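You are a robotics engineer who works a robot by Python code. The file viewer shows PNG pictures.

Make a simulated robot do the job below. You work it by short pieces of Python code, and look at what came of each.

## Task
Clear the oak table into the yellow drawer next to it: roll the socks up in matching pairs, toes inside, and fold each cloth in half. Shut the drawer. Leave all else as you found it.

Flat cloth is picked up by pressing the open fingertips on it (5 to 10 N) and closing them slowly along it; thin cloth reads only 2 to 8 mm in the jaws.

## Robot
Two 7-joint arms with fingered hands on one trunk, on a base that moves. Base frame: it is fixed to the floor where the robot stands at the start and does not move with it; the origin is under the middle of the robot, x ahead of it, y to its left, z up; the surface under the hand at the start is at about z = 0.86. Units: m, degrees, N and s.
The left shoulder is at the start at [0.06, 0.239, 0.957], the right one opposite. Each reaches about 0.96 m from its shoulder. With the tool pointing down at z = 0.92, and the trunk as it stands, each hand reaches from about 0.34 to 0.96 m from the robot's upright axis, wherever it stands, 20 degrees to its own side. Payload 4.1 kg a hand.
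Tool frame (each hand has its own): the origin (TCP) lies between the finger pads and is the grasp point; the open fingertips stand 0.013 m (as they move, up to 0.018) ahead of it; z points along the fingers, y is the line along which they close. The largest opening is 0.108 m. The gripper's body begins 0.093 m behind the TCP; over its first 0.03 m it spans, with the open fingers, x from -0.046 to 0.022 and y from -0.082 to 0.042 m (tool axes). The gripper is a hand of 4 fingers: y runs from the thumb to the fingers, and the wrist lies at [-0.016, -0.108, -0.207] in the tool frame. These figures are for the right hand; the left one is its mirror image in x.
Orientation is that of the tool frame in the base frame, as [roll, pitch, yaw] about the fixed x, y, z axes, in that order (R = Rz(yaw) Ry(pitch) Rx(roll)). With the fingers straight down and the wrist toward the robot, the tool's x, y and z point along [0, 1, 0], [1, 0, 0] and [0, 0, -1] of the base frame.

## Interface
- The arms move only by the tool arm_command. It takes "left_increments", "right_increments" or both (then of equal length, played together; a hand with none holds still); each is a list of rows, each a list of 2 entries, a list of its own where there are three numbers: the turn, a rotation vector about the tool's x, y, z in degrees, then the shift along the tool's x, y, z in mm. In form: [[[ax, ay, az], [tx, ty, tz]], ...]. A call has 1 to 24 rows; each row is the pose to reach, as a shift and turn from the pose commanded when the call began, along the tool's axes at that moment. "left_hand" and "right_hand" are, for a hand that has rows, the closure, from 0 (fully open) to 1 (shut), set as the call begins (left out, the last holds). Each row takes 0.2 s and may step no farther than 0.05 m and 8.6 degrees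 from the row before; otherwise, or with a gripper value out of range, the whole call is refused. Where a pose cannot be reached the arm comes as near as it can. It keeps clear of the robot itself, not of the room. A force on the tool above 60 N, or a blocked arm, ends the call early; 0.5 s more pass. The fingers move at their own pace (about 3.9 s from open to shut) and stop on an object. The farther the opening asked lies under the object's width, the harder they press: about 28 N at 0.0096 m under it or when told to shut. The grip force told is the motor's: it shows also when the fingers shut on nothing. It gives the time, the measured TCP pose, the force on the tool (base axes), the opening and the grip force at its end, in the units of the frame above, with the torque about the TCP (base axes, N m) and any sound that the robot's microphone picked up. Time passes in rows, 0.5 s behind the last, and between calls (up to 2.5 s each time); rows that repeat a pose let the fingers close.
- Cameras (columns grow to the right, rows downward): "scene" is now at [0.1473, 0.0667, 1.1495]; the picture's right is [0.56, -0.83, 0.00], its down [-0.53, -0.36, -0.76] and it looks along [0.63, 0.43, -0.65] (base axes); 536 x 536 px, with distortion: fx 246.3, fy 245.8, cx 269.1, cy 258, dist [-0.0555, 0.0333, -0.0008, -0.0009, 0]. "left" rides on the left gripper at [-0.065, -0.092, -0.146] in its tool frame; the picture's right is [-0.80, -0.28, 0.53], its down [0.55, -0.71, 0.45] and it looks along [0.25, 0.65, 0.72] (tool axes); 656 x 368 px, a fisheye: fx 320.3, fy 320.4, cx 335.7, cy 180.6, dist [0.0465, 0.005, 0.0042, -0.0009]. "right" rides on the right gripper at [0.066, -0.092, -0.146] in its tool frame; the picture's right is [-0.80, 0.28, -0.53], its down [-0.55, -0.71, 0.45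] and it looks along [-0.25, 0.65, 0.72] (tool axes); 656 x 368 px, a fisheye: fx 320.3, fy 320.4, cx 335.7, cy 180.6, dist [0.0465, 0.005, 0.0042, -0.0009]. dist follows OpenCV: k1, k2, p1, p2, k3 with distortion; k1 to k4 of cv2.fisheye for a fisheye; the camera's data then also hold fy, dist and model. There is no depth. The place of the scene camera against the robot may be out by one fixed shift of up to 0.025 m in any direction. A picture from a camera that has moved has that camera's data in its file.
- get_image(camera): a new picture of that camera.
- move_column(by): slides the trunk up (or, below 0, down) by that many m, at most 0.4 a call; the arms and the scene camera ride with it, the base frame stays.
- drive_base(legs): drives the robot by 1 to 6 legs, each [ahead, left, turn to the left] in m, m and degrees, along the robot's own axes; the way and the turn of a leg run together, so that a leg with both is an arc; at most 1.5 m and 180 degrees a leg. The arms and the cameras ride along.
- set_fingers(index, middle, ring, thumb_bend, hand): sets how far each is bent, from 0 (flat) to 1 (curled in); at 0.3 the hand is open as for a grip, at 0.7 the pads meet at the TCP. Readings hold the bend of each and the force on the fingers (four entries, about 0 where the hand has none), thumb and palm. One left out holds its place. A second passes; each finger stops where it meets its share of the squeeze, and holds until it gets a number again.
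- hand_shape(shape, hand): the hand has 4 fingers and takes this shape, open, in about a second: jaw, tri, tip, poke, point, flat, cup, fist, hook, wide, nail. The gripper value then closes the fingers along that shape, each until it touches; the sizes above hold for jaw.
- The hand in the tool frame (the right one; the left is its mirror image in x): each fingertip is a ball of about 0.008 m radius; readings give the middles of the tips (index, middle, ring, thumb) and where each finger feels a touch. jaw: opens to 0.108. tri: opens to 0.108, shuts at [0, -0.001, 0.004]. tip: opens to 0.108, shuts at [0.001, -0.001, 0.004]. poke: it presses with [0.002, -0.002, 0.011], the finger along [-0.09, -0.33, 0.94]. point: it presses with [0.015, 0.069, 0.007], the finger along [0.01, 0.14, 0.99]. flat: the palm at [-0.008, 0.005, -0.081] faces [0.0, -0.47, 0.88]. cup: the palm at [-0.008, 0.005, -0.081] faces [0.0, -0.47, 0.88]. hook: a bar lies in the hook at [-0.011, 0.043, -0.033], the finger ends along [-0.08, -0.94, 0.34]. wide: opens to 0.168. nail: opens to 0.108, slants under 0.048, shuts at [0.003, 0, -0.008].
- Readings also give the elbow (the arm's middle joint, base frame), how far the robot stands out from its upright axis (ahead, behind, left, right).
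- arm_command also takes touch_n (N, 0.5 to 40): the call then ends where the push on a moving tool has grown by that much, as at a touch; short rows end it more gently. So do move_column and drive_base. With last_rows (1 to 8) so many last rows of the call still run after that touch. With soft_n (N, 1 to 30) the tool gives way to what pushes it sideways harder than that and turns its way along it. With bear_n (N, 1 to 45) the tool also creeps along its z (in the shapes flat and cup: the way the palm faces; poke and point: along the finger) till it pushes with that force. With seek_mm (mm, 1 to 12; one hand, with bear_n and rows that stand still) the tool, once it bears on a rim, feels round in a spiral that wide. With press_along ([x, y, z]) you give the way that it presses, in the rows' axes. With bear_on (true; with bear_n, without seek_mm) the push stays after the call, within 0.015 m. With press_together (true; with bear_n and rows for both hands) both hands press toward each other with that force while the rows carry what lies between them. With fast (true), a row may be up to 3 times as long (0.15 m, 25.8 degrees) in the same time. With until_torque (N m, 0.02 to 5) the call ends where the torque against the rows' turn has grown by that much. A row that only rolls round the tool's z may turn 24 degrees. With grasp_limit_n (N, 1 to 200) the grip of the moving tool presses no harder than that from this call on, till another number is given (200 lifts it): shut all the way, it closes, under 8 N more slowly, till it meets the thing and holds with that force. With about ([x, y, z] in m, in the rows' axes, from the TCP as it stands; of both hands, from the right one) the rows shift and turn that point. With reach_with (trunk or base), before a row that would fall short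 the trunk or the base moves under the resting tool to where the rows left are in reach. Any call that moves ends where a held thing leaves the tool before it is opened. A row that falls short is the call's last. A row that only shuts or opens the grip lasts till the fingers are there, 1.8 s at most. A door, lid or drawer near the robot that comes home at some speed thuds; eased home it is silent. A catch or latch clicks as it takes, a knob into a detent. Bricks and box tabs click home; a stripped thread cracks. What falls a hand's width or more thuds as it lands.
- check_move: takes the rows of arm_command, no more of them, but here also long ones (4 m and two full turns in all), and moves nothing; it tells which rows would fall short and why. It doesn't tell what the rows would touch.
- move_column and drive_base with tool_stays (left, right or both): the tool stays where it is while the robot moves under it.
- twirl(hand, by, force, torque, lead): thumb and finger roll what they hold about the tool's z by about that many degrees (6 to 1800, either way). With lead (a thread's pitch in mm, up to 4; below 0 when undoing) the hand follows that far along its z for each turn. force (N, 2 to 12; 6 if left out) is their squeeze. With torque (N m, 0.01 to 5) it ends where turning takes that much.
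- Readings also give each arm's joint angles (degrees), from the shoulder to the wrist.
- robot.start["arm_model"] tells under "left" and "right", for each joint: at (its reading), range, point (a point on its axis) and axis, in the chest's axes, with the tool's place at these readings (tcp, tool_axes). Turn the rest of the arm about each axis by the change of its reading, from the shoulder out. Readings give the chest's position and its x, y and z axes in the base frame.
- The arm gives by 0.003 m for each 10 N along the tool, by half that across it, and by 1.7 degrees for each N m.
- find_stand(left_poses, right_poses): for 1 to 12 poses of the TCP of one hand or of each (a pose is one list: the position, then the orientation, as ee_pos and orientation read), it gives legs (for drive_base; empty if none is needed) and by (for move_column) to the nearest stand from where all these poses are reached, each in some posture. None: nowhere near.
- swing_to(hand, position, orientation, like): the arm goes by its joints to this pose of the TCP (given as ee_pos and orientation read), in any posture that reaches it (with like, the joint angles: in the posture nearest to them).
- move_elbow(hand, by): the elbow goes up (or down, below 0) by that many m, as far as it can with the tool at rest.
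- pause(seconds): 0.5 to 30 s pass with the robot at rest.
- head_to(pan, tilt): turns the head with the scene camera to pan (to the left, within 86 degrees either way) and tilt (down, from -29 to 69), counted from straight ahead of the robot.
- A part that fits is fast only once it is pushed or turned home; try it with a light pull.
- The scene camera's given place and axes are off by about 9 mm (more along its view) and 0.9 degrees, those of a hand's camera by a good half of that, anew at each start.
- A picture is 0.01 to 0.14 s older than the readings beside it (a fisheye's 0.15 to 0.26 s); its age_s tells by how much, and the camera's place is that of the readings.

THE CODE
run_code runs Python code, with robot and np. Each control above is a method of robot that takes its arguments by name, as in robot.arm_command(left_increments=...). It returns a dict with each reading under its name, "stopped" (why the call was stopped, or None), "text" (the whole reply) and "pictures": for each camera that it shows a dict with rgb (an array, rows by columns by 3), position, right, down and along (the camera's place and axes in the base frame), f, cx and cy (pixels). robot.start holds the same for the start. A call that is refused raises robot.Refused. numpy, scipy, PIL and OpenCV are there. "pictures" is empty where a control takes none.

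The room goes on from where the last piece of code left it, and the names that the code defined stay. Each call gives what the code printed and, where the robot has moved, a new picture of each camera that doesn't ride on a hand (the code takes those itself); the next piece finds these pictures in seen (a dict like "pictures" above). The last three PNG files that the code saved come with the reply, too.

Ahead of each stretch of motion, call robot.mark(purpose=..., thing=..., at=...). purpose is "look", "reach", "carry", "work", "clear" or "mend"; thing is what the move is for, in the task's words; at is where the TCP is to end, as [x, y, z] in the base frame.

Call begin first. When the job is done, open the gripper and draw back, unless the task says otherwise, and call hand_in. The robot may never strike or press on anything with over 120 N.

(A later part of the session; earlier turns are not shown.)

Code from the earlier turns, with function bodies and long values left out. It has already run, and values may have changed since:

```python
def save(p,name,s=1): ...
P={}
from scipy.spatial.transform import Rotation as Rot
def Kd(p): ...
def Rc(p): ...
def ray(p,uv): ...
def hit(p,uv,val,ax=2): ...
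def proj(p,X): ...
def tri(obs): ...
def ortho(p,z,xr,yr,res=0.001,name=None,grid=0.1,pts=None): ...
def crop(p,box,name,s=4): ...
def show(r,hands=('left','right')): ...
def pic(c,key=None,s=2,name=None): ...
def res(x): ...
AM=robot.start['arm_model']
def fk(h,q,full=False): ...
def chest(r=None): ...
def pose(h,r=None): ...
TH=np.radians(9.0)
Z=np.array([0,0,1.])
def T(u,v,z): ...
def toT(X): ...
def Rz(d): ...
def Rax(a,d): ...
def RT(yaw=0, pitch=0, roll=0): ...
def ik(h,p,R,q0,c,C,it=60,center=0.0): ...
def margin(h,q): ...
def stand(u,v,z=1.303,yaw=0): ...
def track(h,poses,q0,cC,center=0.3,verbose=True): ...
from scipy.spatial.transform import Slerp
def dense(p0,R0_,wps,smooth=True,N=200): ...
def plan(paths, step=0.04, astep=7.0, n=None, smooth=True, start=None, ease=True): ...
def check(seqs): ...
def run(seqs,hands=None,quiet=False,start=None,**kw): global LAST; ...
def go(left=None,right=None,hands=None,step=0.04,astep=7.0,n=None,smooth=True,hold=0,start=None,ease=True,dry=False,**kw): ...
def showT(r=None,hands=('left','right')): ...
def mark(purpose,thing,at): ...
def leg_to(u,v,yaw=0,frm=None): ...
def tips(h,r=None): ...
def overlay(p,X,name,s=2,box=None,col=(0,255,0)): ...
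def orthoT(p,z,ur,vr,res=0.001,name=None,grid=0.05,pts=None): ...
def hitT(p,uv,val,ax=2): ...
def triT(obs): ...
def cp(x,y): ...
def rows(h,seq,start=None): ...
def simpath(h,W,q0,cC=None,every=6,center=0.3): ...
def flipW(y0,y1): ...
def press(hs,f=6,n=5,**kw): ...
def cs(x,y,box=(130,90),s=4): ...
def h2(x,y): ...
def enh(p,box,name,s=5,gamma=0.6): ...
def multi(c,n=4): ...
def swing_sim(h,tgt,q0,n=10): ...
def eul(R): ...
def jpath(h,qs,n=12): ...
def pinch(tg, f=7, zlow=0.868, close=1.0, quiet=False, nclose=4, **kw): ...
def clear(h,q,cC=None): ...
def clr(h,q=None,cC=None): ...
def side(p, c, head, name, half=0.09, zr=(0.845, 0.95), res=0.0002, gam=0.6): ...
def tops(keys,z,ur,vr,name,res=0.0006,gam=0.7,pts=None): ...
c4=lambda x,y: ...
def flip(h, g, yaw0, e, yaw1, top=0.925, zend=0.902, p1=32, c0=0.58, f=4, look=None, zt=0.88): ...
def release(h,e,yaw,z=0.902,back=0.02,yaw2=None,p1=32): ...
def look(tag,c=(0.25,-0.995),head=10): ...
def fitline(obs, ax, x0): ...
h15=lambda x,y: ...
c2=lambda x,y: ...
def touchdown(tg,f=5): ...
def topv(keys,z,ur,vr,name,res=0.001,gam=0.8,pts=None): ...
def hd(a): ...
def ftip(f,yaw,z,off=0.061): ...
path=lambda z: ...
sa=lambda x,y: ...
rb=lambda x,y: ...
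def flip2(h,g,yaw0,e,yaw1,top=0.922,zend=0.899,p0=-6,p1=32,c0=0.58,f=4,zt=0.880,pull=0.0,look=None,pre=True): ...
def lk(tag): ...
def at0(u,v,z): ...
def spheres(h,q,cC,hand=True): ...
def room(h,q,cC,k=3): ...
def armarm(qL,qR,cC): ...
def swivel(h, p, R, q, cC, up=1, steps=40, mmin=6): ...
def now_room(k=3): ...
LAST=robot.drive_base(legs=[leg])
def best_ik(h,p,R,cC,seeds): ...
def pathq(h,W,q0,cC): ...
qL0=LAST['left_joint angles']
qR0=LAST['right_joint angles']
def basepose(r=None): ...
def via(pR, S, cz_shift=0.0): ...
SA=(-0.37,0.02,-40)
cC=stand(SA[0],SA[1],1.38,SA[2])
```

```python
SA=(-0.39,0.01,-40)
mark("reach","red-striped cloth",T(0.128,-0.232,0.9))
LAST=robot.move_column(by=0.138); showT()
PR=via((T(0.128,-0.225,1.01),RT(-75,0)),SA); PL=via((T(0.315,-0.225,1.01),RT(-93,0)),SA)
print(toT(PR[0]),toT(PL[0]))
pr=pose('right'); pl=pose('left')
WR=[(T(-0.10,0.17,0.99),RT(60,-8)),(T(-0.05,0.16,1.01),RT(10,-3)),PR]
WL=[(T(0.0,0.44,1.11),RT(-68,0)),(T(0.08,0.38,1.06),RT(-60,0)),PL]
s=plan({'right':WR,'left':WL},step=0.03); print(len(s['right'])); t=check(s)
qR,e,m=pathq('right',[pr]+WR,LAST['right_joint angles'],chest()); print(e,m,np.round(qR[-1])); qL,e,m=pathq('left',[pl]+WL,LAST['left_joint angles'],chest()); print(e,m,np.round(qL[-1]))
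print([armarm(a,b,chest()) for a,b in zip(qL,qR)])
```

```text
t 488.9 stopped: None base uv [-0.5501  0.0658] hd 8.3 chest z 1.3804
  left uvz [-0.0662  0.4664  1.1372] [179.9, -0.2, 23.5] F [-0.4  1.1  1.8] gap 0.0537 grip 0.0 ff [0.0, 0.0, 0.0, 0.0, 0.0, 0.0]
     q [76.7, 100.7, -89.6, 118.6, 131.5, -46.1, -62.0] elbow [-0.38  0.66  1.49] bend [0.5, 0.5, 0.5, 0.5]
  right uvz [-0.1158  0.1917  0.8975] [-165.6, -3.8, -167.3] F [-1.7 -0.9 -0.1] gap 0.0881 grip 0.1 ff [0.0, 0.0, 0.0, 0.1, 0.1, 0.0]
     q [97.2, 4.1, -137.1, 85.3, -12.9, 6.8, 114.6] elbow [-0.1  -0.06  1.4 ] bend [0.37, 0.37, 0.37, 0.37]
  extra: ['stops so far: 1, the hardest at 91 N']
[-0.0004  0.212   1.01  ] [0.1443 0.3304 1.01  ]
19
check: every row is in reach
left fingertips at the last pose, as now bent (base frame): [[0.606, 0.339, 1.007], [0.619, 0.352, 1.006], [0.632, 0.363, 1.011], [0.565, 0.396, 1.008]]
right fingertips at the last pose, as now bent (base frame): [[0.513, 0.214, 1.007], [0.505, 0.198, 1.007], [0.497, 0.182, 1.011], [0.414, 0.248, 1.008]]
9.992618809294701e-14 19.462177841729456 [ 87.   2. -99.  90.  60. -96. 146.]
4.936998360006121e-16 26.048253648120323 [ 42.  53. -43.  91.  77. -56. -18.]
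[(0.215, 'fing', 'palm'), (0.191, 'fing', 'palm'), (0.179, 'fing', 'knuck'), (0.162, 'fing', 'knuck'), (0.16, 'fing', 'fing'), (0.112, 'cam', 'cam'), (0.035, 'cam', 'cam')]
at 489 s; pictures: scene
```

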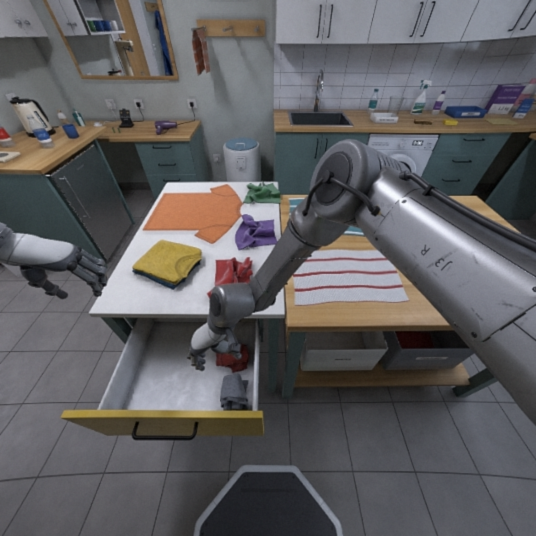

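```python
run(s,hands={'left':0.64,'right':0.64}); now_room(1)
if not LAST['stopped']:
    leg=leg_to(*SA); print(leg)
    LAST=robot.drive_base(legs=[leg]); showT(); now_room(2)
    P['s']=multi('scene',3); P['l']=multi('left',3); P['r']=multi('right',3)
    save(P['s'],'s.png',2); save(P['l'],'l.png',2); save(P['r'],'r.png',2)
```

```text
t 493.3 stopped: None base uv [-0.5501  0.0658] hd 8.3 chest z 1.3824
  right uvz [-0.0016  0.2124  1.0109] [180.0, 0.1, 63.7] F [-1.1 -0.3 -1.1] gap 0.0398 grip 0.0 ff [0.0, 0.0, 0.0, 0.0, 0.1, 0.1]
     q [96.0, 1.3, -107.3, 92.2, 68.4, -86.0, 151.0] elbow [-0.1  -0.04  1.39] bend [0.56, 0.56, 0.55, 0.55]
  left uvz [0.1444 0.3299 1.0108] [179.8, -0.1, 45.2] F [-0.1 -0.1  1.2] gap 0.04 grip 0.1 ff [0.1, 0.1, 0.0, 0.0, 0.0, 0.0]
     q [79.5, 62.0, -103.9, 92.7, 108.5, -20.1, -20.6] elbow [-0.17  0.55  1.42] bend [0.55, 0.55, 0.55, 0.55]
  extra: ["left joints allow a turn about the tool's z of: [90.0, 0.0]", "right joints allow a turn about the tool's z of: [50.0, -210.0]", 'stops so far: 1, the hardest at 91 N']
left [(0.192, 'thumb', 'white')]
right [(0.194, 'fing', 'white')]
arm-arm (0.036, 'cam', 'cam')
[0.1729, 0.0035, -39.3]
t 495.7 stopped: None base uv [-0.3933  0.0083] hd -31.1 chest z 1.3825
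  left uvz [ 0.3121 -0.2268  1.0122] [179.7, -0.1, 5.8] F [1.1 0.8 1.4] gap 0.0402 grip 0.0 ff [0.0, 0.1, 0.1, 0.0, 0.1, 0.0]
     q [79.6, 62.1, -103.9, 92.8, 108.4, -20.1, -20.6] elbow [0.21 0.14 1.42] bend [0.55, 0.55, 0.55, 0.55]
  right uvz [ 0.1245 -0.2248  1.012 ] [179.9, 0.1, 24.4] F [ 0.3  0.6 -1.1] gap 0.0398 grip 0.1 ff [0.0, 0.1, 0.1, 0.0, 0.0, 0.1]
     q [96.1, 1.3, -107.3, 92.3, 68.3, -86.1, 151.1] elbow [-0.11 -0.35  1.39] bend [0.56, 0.56, 0.55, 0.55]
  extra: ['stops so far: 1, the hardest at 91 N']
left [(0.193, 'thumb', 'oak'), (0.195, 'fing', 'oak')]
right [(0.191, 'thumb', 'oak'), (0.194, 'fing', 'oak')]
arm-arm (0.036, 'cam', 'cam')
at 496 s; pictures: scene, s.png, l.png, r.png
```

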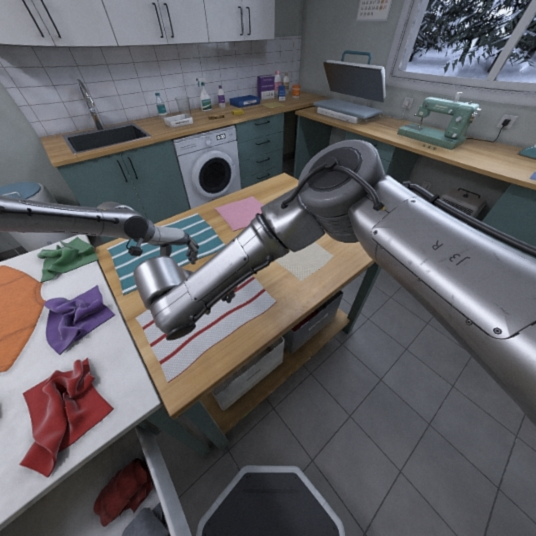

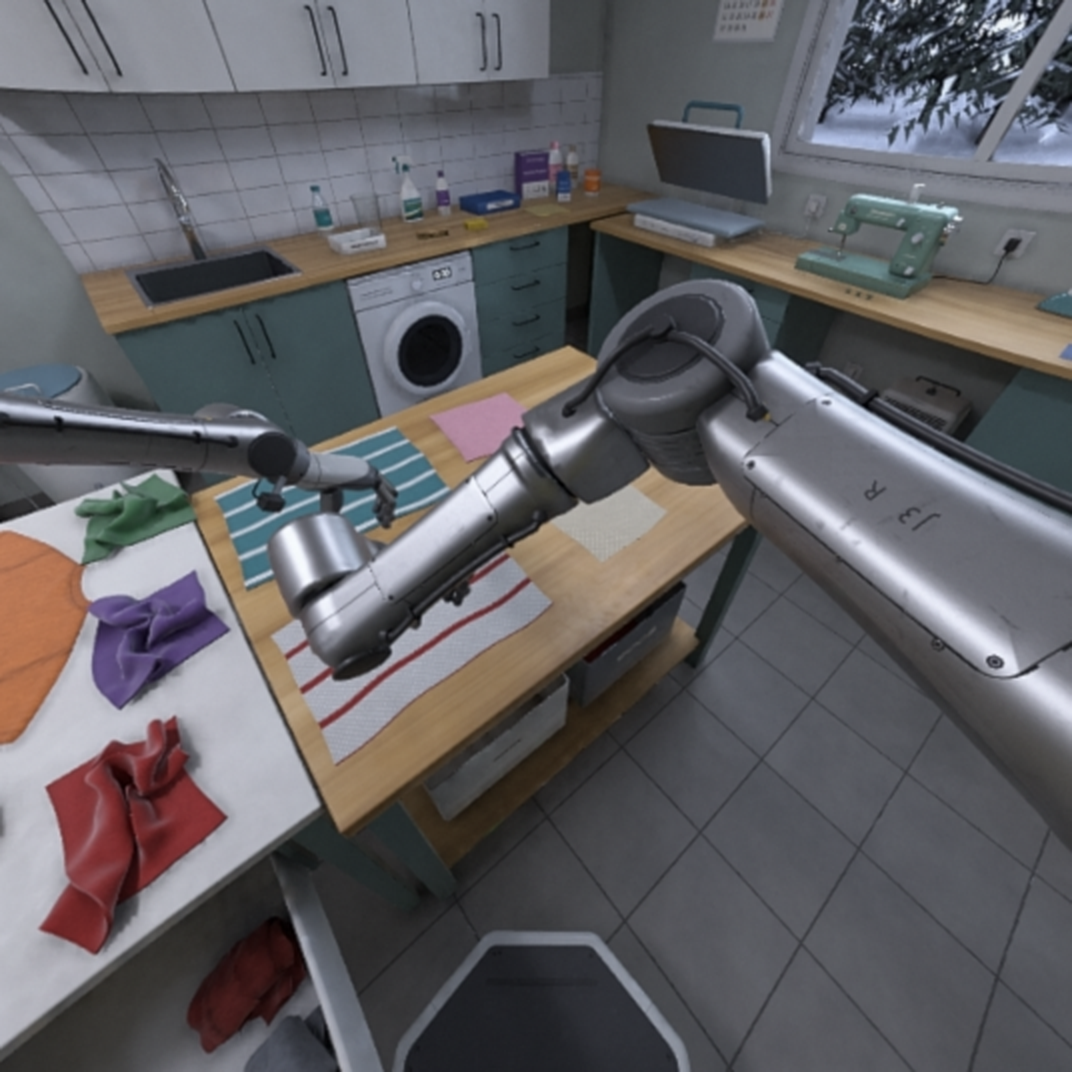

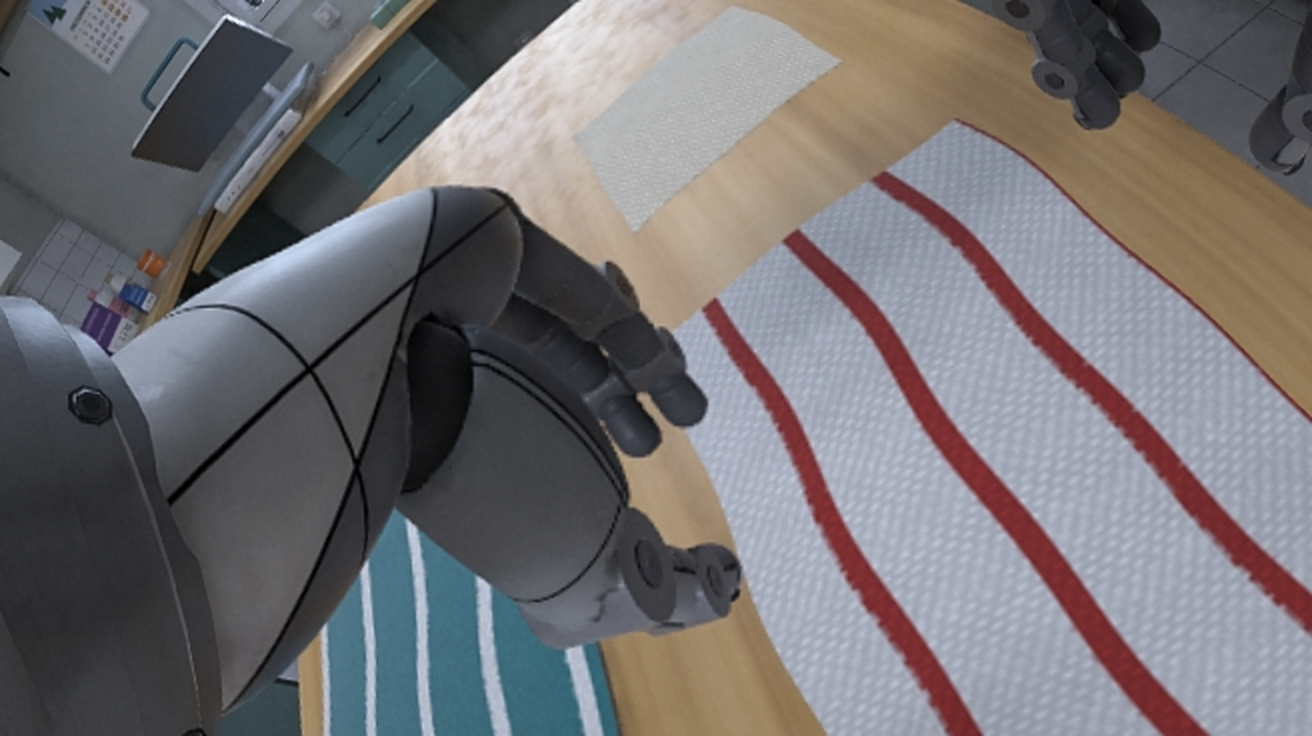

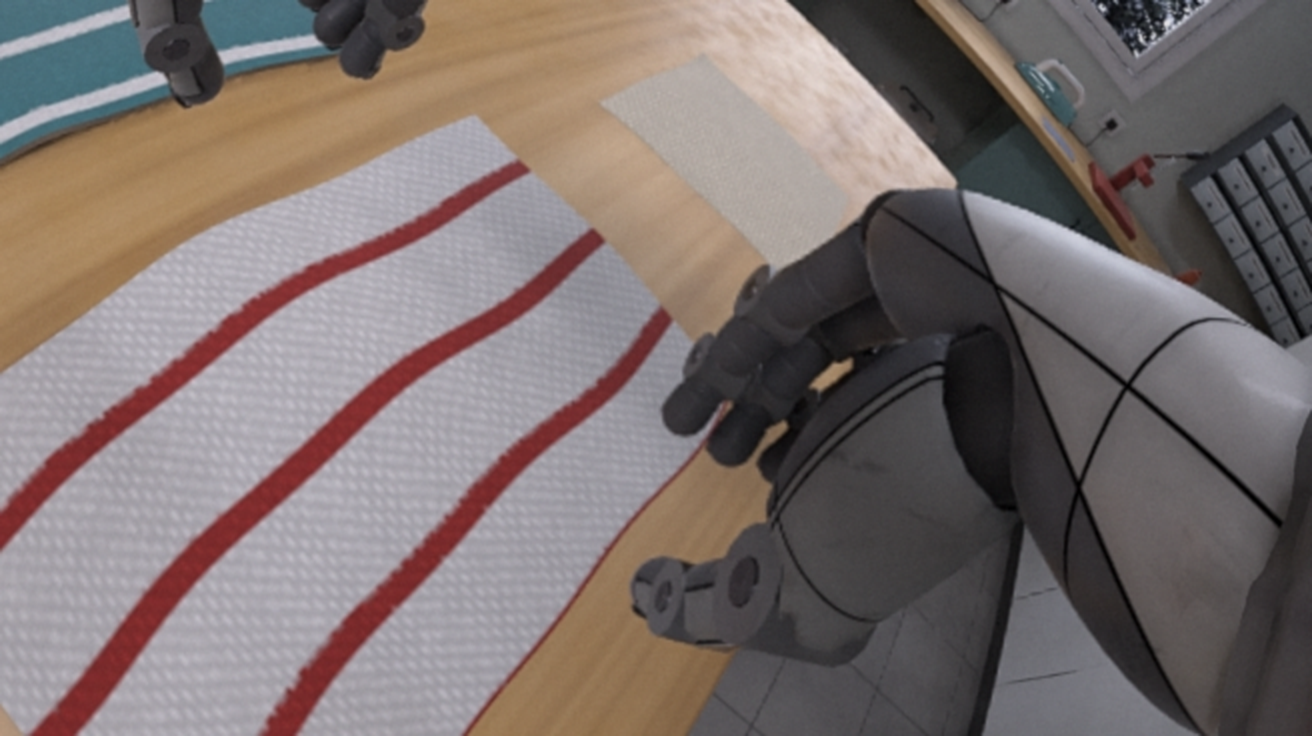

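```python
topv(['s','l','r'],0.861,(0.04,0.40),(-0.48,0.02),'a.png',res=0.001)
print('scene',np.round(hitT(P['s'],np.array([[335,766],[552,602],[271,637]])/2-0.25,0.861),3).tolist())
print('left',np.round(hitT(P['l'],np.array([[955,118]])/2-0.25,0.861),3).tolist())
print('right',np.round(hitT(P['r'],np.array([[476,114],[5,708]])/2-0.25,0.861),3).tolist())
```

```text
scene [[0.079, -0.026, 0.861], [0.092, -0.43, 0.861], [0.336, -0.03, 0.861]]
left [[0.095, -0.429, 0.861]]
right [[0.355, -0.435, 0.861], [0.234, -0.027, 0.861]]
at 496 s; pictures: a.png
```

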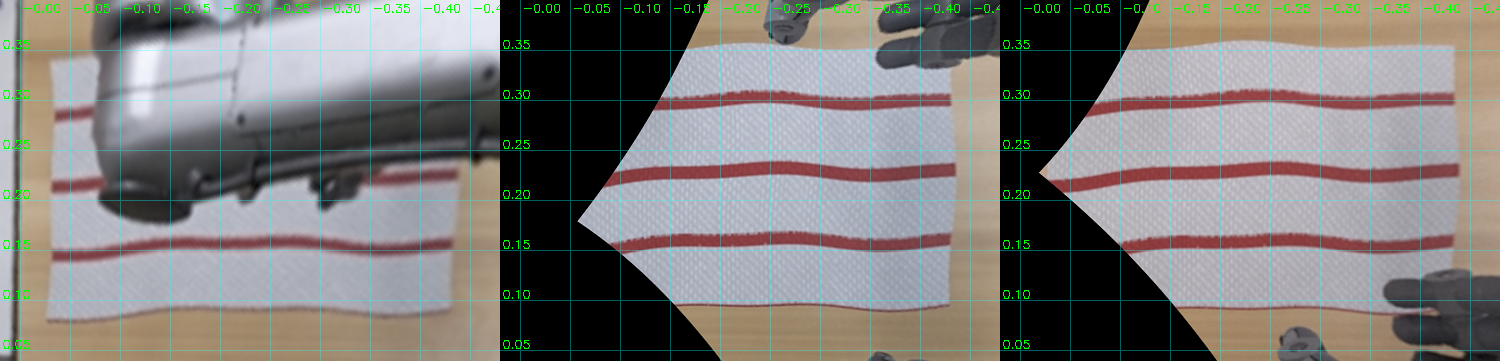

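```python
THING="red-striped cloth"
GR=(T(0.127,-0.2295,0.876),RT(-84,0)); GL=(T(0.312,-0.2325,0.876),RT(-95,0))
up=lambda g,dz:(g[0]+dz*Z,g[1])
s=plan({'right':[up(GR,0.06),up(GR,0.012)],'left':[up(GL,0.06),up(GL,0.012)]},step=0.02)
t=check({h:s[h]+[g] for h,g in (('right',GR),('left',GL))})
if 'every row' in t:
    mark("reach",THING,GR[0]); run(s); now_room(1)
    pinch({'right':GR,'left':GL},f=6,grasp_limit_n=20)
    lk('a'); save(P['l_a'],'l.png',2); save(P['r_a'],'r.png',2)
```

```text
check: every row is in reach
left fingertips at the last pose, as now bent (base frame): [[0.835, -0.189, 0.871], [0.854, -0.188, 0.871], [0.871, -0.188, 0.875], [0.842, -0.134, 0.872]]
right fingertips at the last pose, as now bent (base frame): [[0.674, -0.211, 0.871], [0.657, -0.216, 0.871], [0.641, -0.221, 0.875], [0.65, -0.161, 0.872]]
t 498.0 stopped: None base uv [-0.3933  0.0082] hd -31.1 chest z 1.3829
  right uvz [ 0.1283 -0.2308  0.8866] [-179.8, -0.1, 14.8] F [-0.2 -0.1  0. ] gap 0.0398 grip 0.1 ff [0.0, 0.0, 0.0, 0.0, 0.1, 0.0]
     q [71.2, -6.4, -102.3, 69.8, 50.7, -92.9, 146.3] elbow [-0.14 -0.33  1.23] bend [0.56, 0.56, 0.55, 0.55]
  left uvz [ 0.3125 -0.2343  0.8865] [-179.8, 0.2, 4.3] F [0.2 0.6 0.4] gap 0.0402 grip 0.0 ff [0.0, 0.1, 0.1, 0.1, 0.1, 0.0]
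     q [64.5, 51.3, -94.9, 76.5, 112.2, -20.9, -35.5] elbow [0.2  0.11 1.31] bend [0.55, 0.55, 0.55, 0.55]
  extra: ["left joints allow a turn about the tool's z of: [50.0, 0.0]", "right joints allow a turn about the tool's z of: [20.0, -180.0]", 'stops so far: 1, the hardest at 91 N']
left [(0.066, 'thumb', 'oak')]
right [(0.066, 'thumb', 'oak')]
arm-arm (0.018, 'cam', 'cam')
touch [array([ 0.127 , -0.2296,  0.874 ]), array([ 0.3118, -0.232 ,  0.8738])] stopped
press [(np.float64(0.8739), 6.5), (np.float64(0.8733), 6.0)]
t 503.2 stopped: stopped in row 2 (right hand): the held thing left the tool; the commanded pose is now the measured one base uv [-0.3932  0.0083] hd -31.1 chest z 1.3827
  left uvz [ 0.3121 -0.2329  0.873 ] [179.9, -0.1, 3.7] F [-0.5  1.2  1.9] gap 0.0046 grip 19.8 ff [0.0, 0.0, 0.1, 0.1, 0.1, 0.0]
     q [62.2, 50.2, -92.6, 74.4, 112.5, -21.6, -38.5] elbow [0.2  0.11 1.3 ] bend [0.71, 0.71, 0.71, 0.67]
  right uvz [ 0.1268 -0.23    0.8738] [-180.0, 0.0, 15.3] F [-1.9  0.7  5.3] gap 0.0 grip 0.1 ff [0.1, 0.1, 0.0, 0.0, 0.0, 0.1]
     q [67.6, -7.3, -100.7, 67.1, 46.3, -93.5, 143.7] elbow [-0.15 -0.32  1.21] bend [0.69, 0.72, 0.71, 0.7]
  extra: ['left_mean force: [0.25, 1.24, 5.15]', 'right_mean force: [-0.42, -0.01, 1.1]', "left joints allow a turn about the tool's z of: [40.0, 0.0]", "right joints allow a turn about the tool's z of: [20.0, -180.0]", 'stops so far: 1, the hardest at 91 N', 'stopped in row 2 (right hand): the held thing left the tool; the commanded pose is now the measured one']
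at 504 s; pictures: scene, l.png, r.png
```

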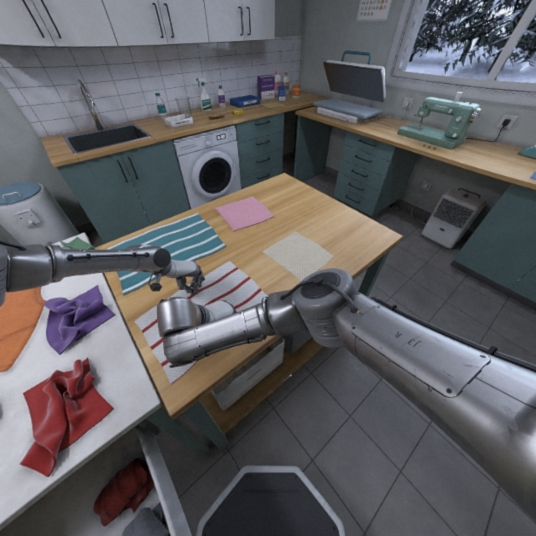

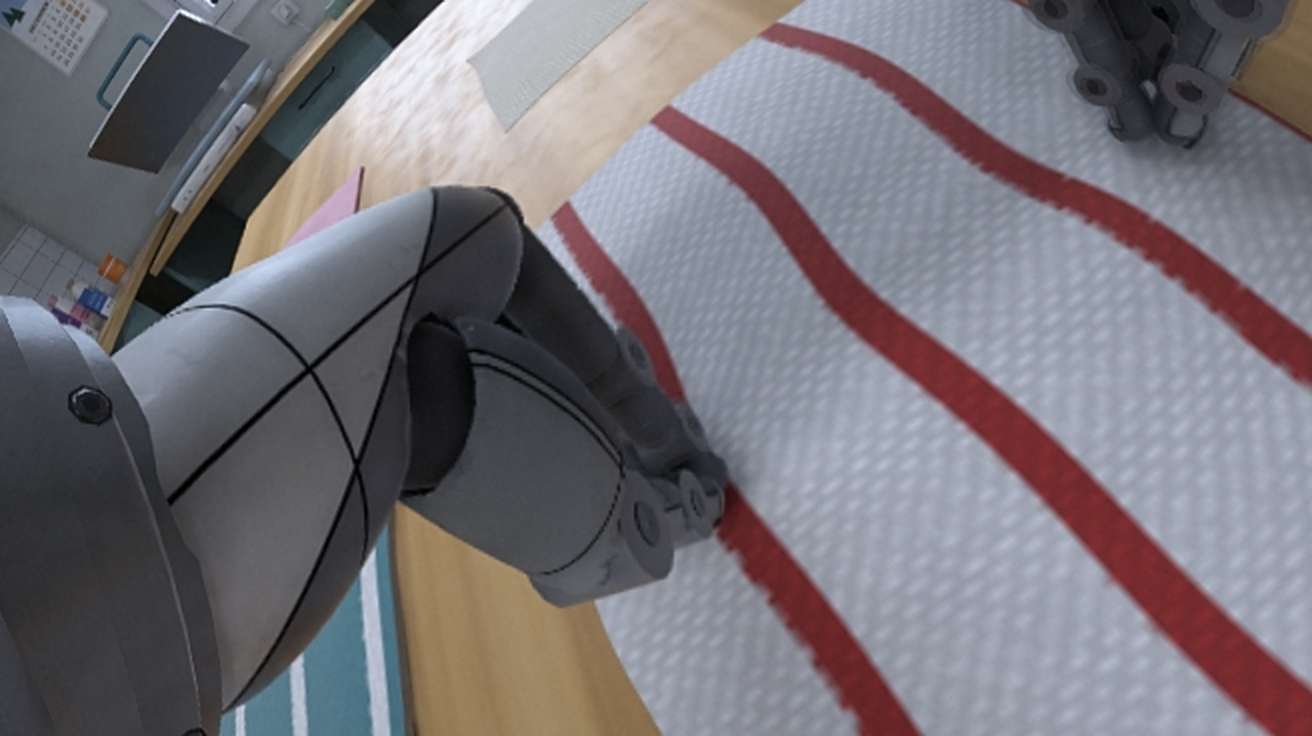

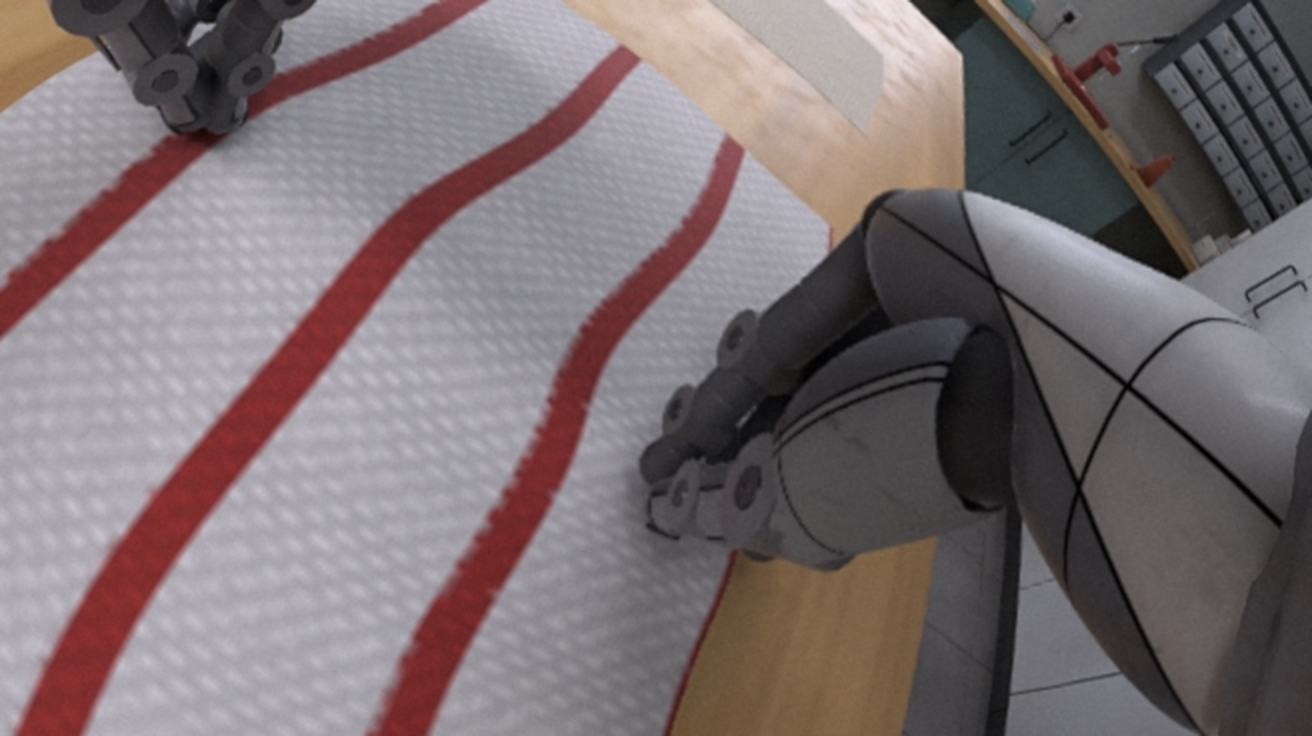

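```python
print(LAST['text'][:3000])
P['l']=multi('left',4); P['r']=multi('right',4)
enh(P['l'],(500,0,656,110),'a.png',7,0.6); enh(P['r'],(20,0,180,110),'b.png',7,0.6)
topv(['l','r'],0.861,(0.04,0.40),(-0.48,-0.1),'c.png',res=0.0006)
```

```text
time_s: 503.2
left_ee_pos: [0.8417, -0.1602, 0.873]
left_orientation: [179.9, -0.1, 3.7]
left_wrist_force: [-0.7, 1.1, 1.9]
left_mean force: [0.25, 1.24, 5.15]
left_ft_torque: [-0.16, 0.0, 0.04]
left_finger_gap: 0.0046
left_grip_force: 19.8
left_shape: jaw
left_bend: [0.71, 0.71, 0.71, 0.67]
left_finger forces: [0.0, 0.0, 0.1, 0.1, 0.1, 0.0]
left_fingertips: [[-0.0075, 0.0024, 0.0043], [0.011, 0.0059, 0.0009], [0.0276, 0.0025, 0.0006], [-0.0015, -0.0061, -0.0003]]
left_joint angles: [62.2, 50.2, -92.6, 74.4, 112.5, -21.6, -38.5]
left_elbow: [0.674, 0.158, 1.296]
right_ee_pos: [0.6582, -0.1863, 0.8738]
right_orientation: [-180.0, 0.0, 15.3]
right_wrist_force: [-2.0, 0.4, 5.3]
right_mean force: [-0.42, -0.01, 1.1]
right_ft_torque: [-0.13, -0.14, 0.03]
right_finger_gap: 0.0
right_grip_force: 0.1
right_shape: jaw
right_bend: [0.69, 0.72, 0.71, 0.7]
right_finger forces: [0.1, 0.1, 0.0, 0.0, 0.0, 0.1]
right_fingertips: [[0.0089, 0.0086, 0.0037], [-0.0099, 0.0008, 0.0044], [-0.0273, 0.0012, 0.001], [0.0019, -0.004, 0.0026]]
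right_joint angles: [67.6, -7.3, -100.7, 67.1, 46.3, -93.5, 143.7]
right_elbow: [0.396, -0.32, 1.213]
left joints allow a turn about the tool's z of: [40.0, 0.0]
right joints allow a turn about the tool's z of: [20.0, -180.0]
trunk travel left (down, up): [-0.89, 0.05]
robot x, y, heading: [0.1073, -0.0323, -31.1]
stands out: [0.76, 0.29, 0.54, 0.32]
chest position: [0.112, -0.0324, 1.3827]
chest axes: [[0.8553, -0.5181, -0.0041], [0.5181, 0.8553, -0.0018], [0.0044, -0.0006, 1.0]]
head pan, tilt: [0.0, 45.1]
stops so far: 1, the hardest at 91 N
stopped in row 2 (right hand): the held thing left the tool; the commanded pose is now the measured one
at 504 s; pictures: a.png, b.png, c.png
```

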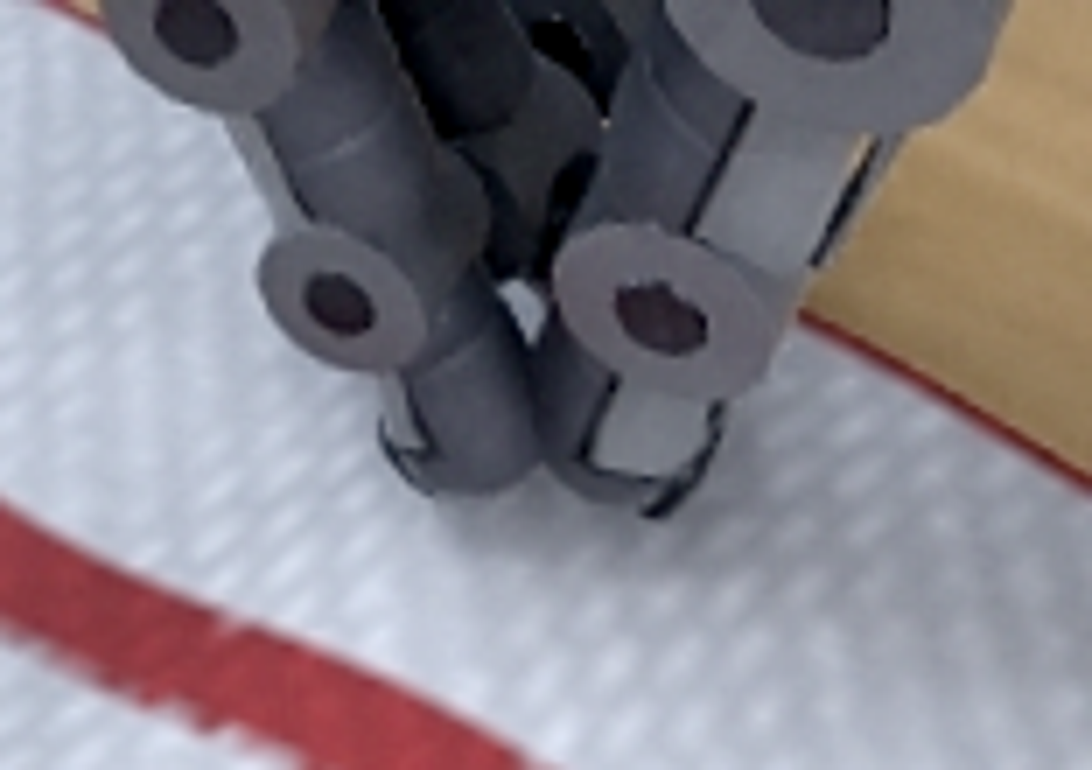

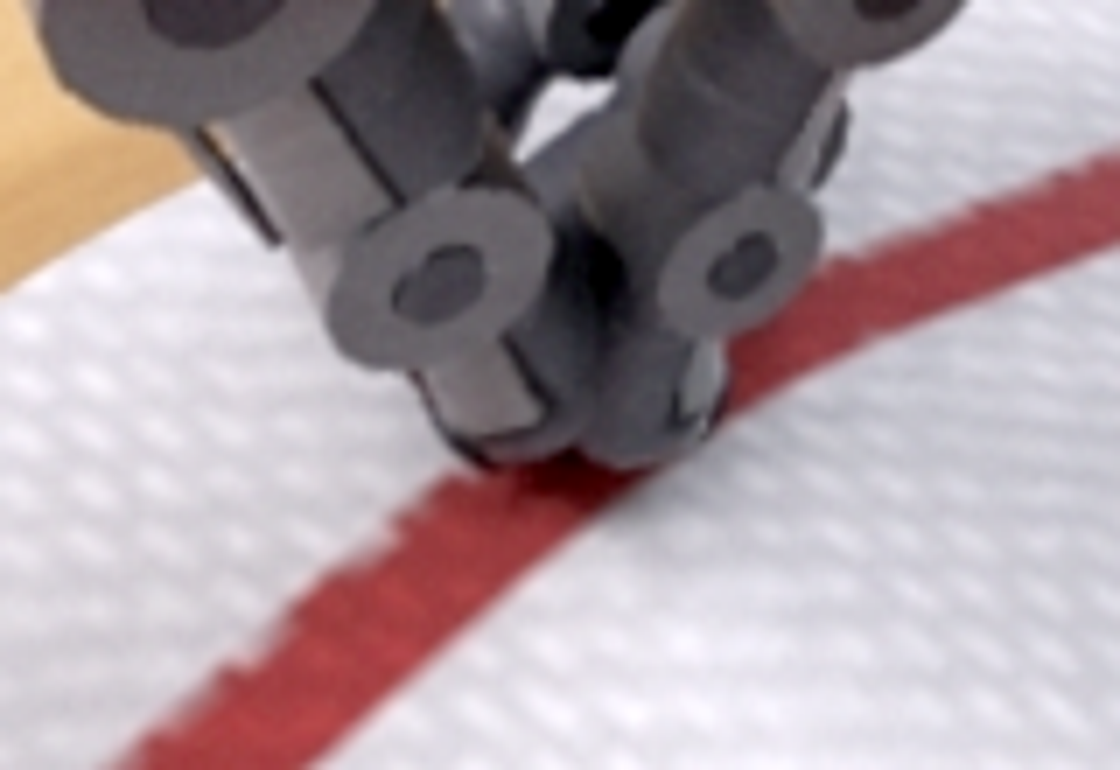

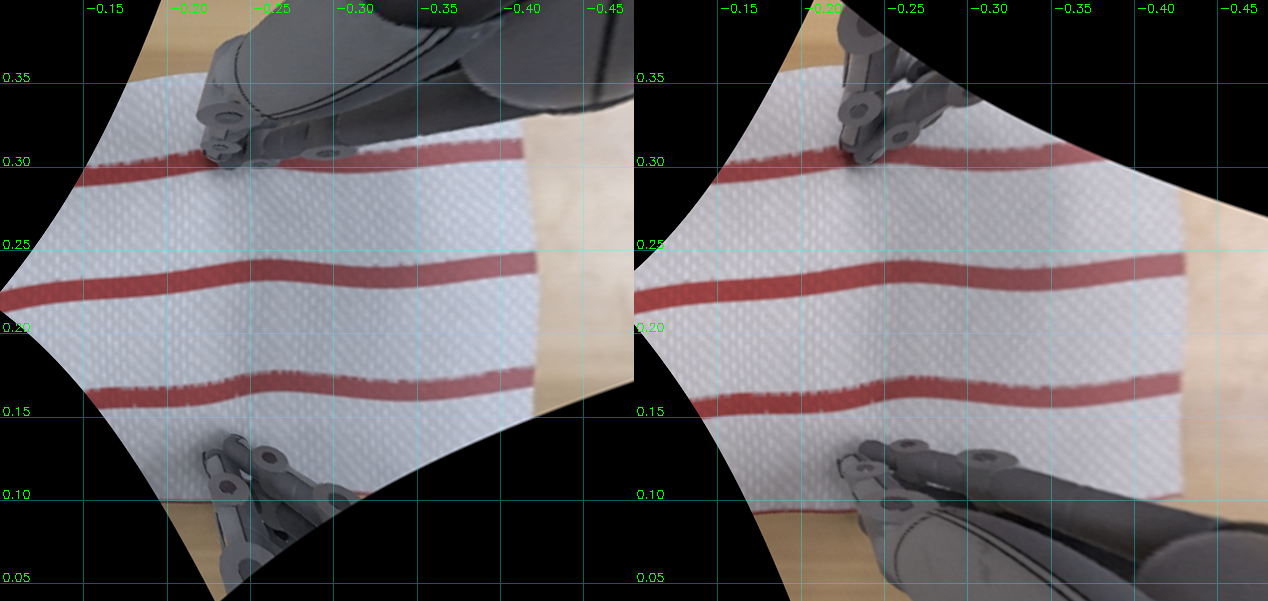

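```python
mark("mend",THING,T(0.13,-0.218,0.89))
GR=(T(0.131,-0.218,0.889),RT(-85,1.2)); GL=(T(0.316,-0.218,0.889),RT(-95,1.2))
go(right=[(pose('right')[0]+0.012*Z,RT(-84,0.5)),GR],left=[(pose('left')[0]+0.012*Z,RT(-95,0.5)),GL],n=4,hold=5,hands={'left':0.25,'right':0.25},ease=False)
P['s']=multi('scene',3); P['l']=multi('left',3); P['r']=multi('right',3)
topv(['s','l','r'],0.861,(0.04,0.40),(-0.48,0.04),'a.png',res=0.001)
print(LAST['left_fingertips'],LAST['right_fingertips']); print(np.round(toT(tips('left')),4),np.round(toT(tips('right')),4))
```

```text
t 505.7 stopped: None base uv [-0.3933  0.0082] hd -31.1 chest z 1.3827
  left uvz [ 0.3159 -0.2181  0.8888] [178.8, 0.1, 4.0] F [-0.1  1.3  0.3] gap 0.0815 grip 0.1 ff [0.0, 0.0, 0.0, 0.0, 0.0, 0.0]
     q [62.0, 53.8, -91.5, 78.1, 112.4, -21.5, -38.4] elbow [0.2  0.13 1.31] bend [0.4, 0.4, 0.4, 0.4]
  right uvz [ 0.1311 -0.2182  0.8874] [178.9, -0.2, 14.0] F [ 0.1  0.6 -1.1] gap 0.0804 grip 0.1 ff [0.0, 0.0, 0.0, 0.0, 0.1, 0.1]
     q [68.3, -9.0, -99.4, 66.5, 46.7, -96.3, 144.7] elbow [-0.15 -0.31  1.22] bend [0.4, 0.4, 0.4, 0.41]
  extra: ['left_mean force: [-0.32, 1.08, 0.38]', 'right_mean force: [0.07, 0.57, -0.78]', "left joints allow a turn about the tool's z of: [50.0, 0.0]", "right joints allow a turn about the tool's z of: [10.0, -190.0]", 'stops so far: 1, the hardest at 91 N']
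[[-0.0085, 0.0468, 0.004], [0.0101, 0.0477, 0.0039], [0.0272, 0.048, 0.0008], [0.0058, -0.0488, 0.0025]] [[0.0093, 0.0484, 0.0043], [-0.0101, 0.0476, 0.0039], [-0.0286, 0.0489, -0.0003], [-0.0049, -0.048, 0.003]]
[[ 0.3033 -0.2641  0.8858]
 [ 0.3218 -0.2666  0.8859]
 [ 0.3388 -0.2683  0.889 ]
 [ 0.3259 -0.1701  0.8853]] [[ 0.1446 -0.2657  0.8841]
 [ 0.1252 -0.2666  0.8844]
 [ 0.1068 -0.2694  0.8885]
 [ 0.122  -0.1709  0.8835]]
at 506 s; pictures: scene, a.png
```

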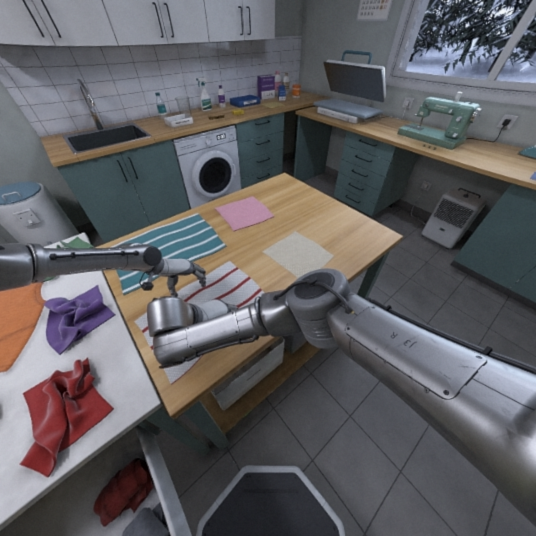

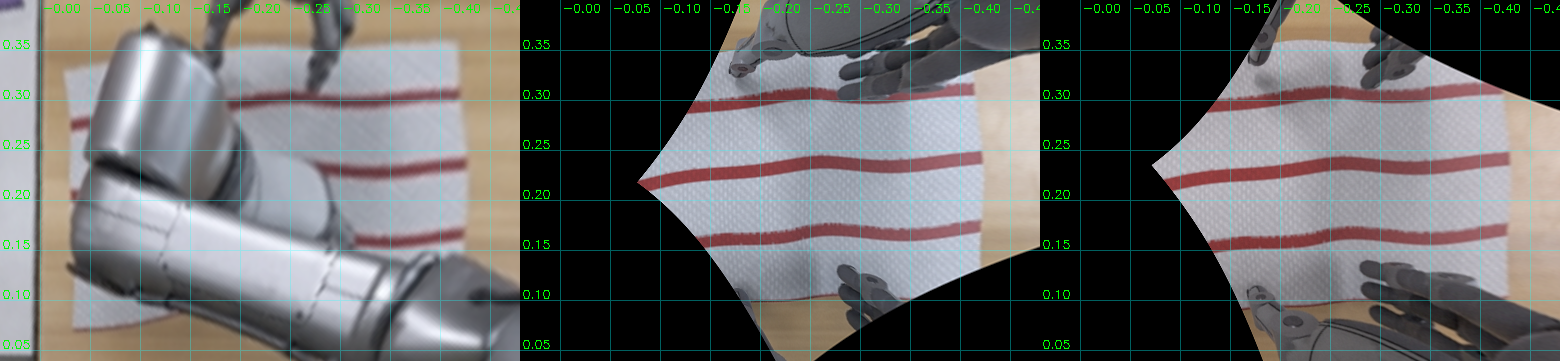

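```python
def pinch2(tg,f=9,p0=1.0,p1=2.6,nclose=16,limit=20,quiet=False,z=0.876):
    # tg: {hand:(u,v,yaw)}
    a={h:[(T(u,v,z+0.004),RT(y,p0)),(T(u,v,z-0.008),RT(y,p0))] for h,(u,v,y) in tg.items()}
    go(**a,step=0.004,ease=False,smooth=False,touch_n=5,quiet=True)
    print('touch',[np.round(toT(pose(h)[0]),4) for h in tg],'stopped' if LAST['stopped'] else 'NO TOUCH')
    press(list(tg),f,n=4,quiet=True)
    print('press',[(round(pose(h)[0][2],4),LAST[h+'_wrist_force'][2],LAST[h+'_ft_torque']) for h in tg])
    s={}
    for h,(u,v,y) in tg.items():
        p,R=pose(h); s[h]=[(p,R@Rax([1,0,0],-(p1-p0)*min(1,(i+1)/(nclose-3))**2)) for i in range(nclose)]
    return run(s,hands={h:1.0 for h in tg},bear_n=f,grasp_limit_n=limit,quiet=quiet)
mark("reach",THING,T(0.131,-0.227,0.874))
pinch2({'right':(0.132,-0.227,-85),'left':(0.317,-0.221,-93)})
lk('a'); save(P['l_a'],'l.png',2); save(P['r_a'],'r.png',2)
```

```text
touch [array([ 0.1324, -0.2269,  0.8735]), array([ 0.3174, -0.2206,  0.8737])] stopped
press [(np.float64(0.8732), 9.5, [0.2, 0.01, 0.12]), (np.float64(0.8728), 9.5, [0.05, 0.1, 0.07])]
t 516.1 stopped: None base uv [-0.3932  0.0083] hd -31.1 chest z 1.3828
  right uvz [ 0.1321 -0.2266  0.8738] [177.3, -0.1, 13.9] F [-2.7  0.   9.1] gap 0.0016 grip 20.2 ff [0.1, 0.0, 0.0, 0.0, 0.0, 0.1]
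     q [66.8, -10.5, -100.9, 61.8, 45.1, -94.8, 143.3] elbow [-0.15 -0.3   1.21] bend [0.67, 0.7, 0.71, 0.7]
  left uvz [ 0.3168 -0.2214  0.8738] [177.5, 0.0, 5.9] F [-1.6  1.9 10.5] gap 0.0 grip 19.9 ff [0.0, 0.2, 0.0, 0.0, 0.0, 0.1]
     q [59.2, 52.0, -88.9, 75.3, 111.9, -20.5, -39.0] elbow [0.2  0.13 1.29] bend [0.71, 0.71, 0.72, 0.64]
  extra: ['left_mean force: [-1.31, 1.29, 9.73]', 'right_mean force: [-2.74, -0.54, 9.09]', "left joints allow a turn about the tool's z of: [50.0, 0.0]", "right joints allow a turn about the tool's z of: [10.0, -180.0]", 'stops so far: 1, the hardest at 91 N']
at 516 s; pictures: scene, l.png, r.png
```

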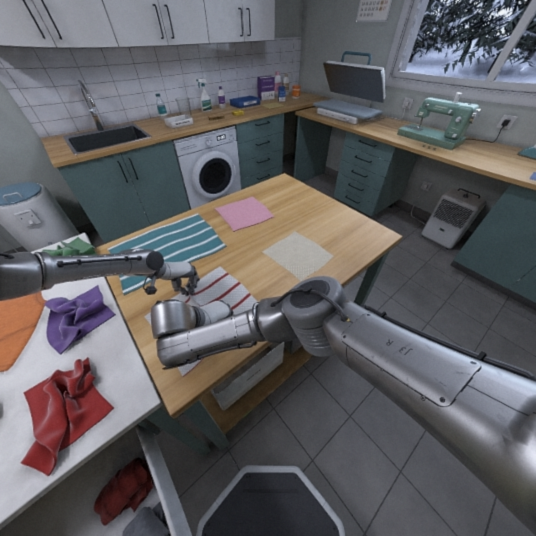

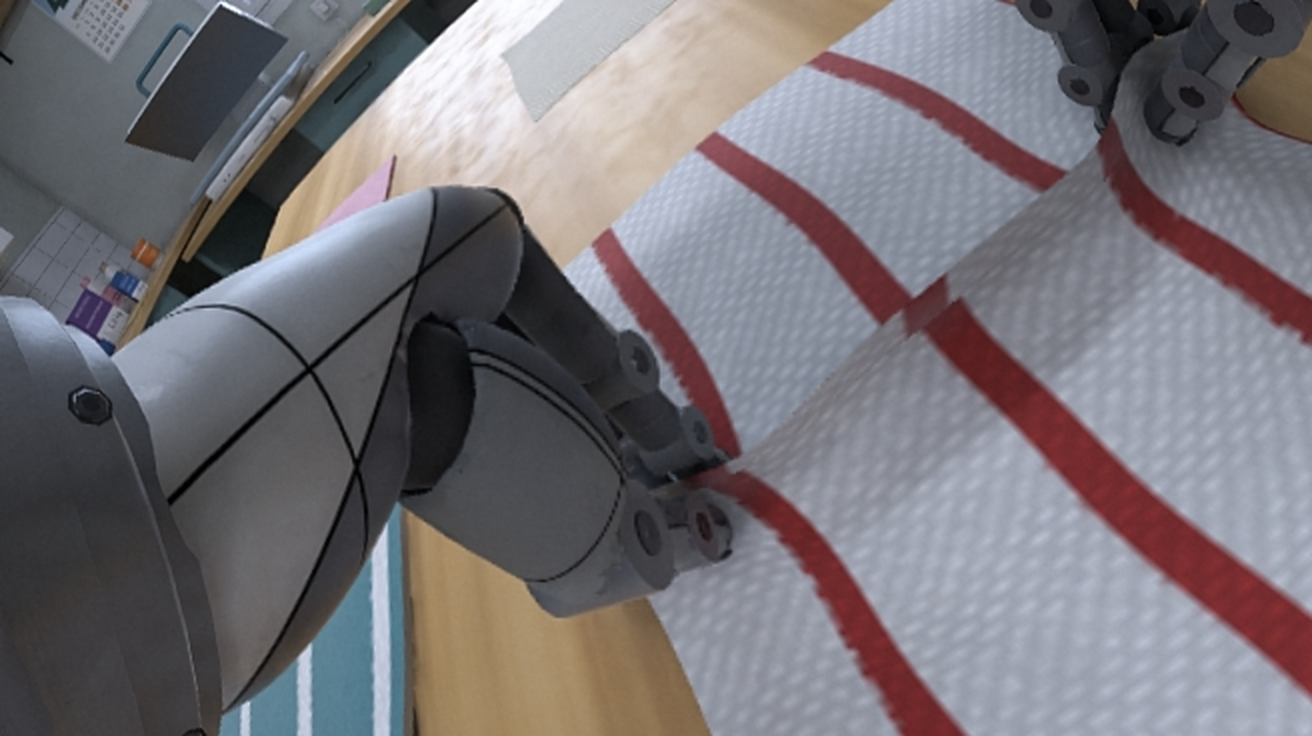

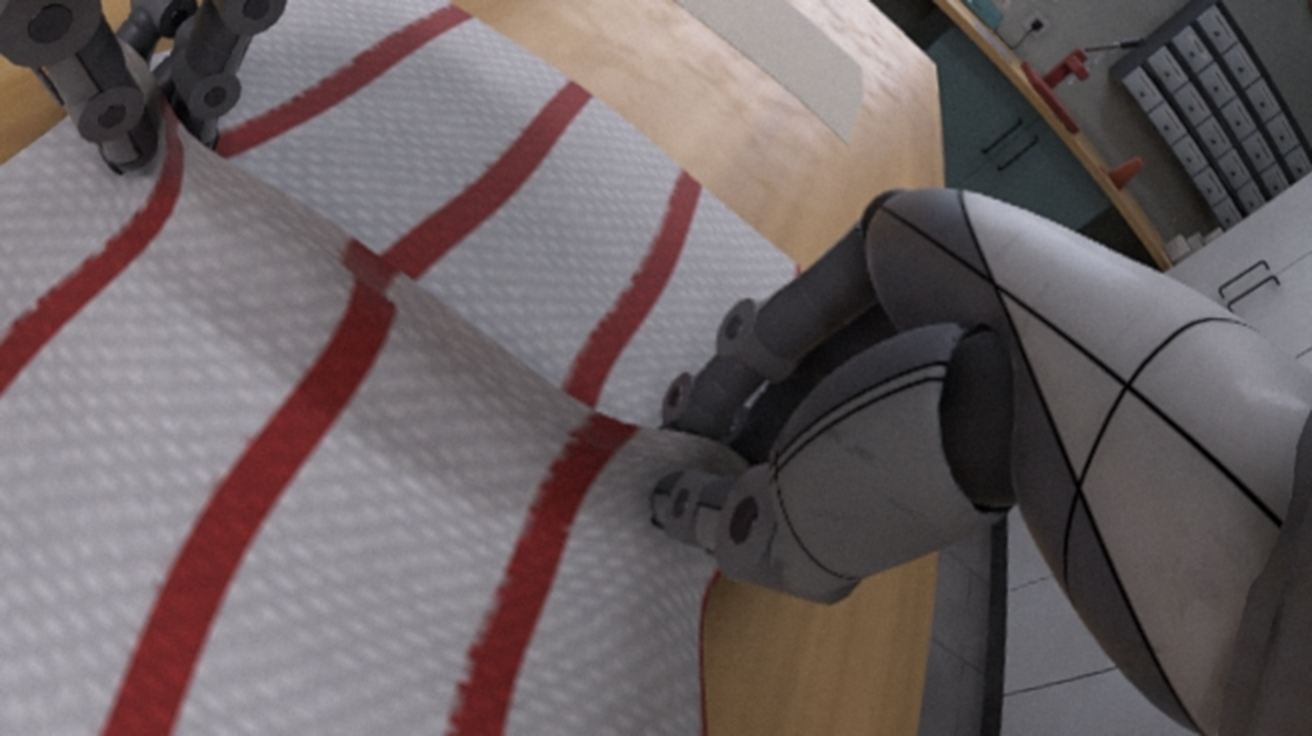

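```python
P['s']=multi('scene',3); P['l']=P['l_a']; P['r']=P['r_a']
topv(['s','l','r'],0.861,(0.04,0.40),(-0.48,0.04),'a.png',res=0.001)
print(np.round(toT(tips('left')),4),np.round(toT(tips('right')),4))
```

```text
[[ 0.3079 -0.2201  0.8706]
 [ 0.3264 -0.2247  0.87  ]
 [ 0.3449 -0.2236  0.8737]
 [ 0.318  -0.2068  0.8702]] [[ 0.1432 -0.2363  0.8695]
 [ 0.1238 -0.2356  0.8698]
 [ 0.1053 -0.2316  0.8739]
 [ 0.1337 -0.2235  0.873 ]]
at 516 s; pictures: a.png
```

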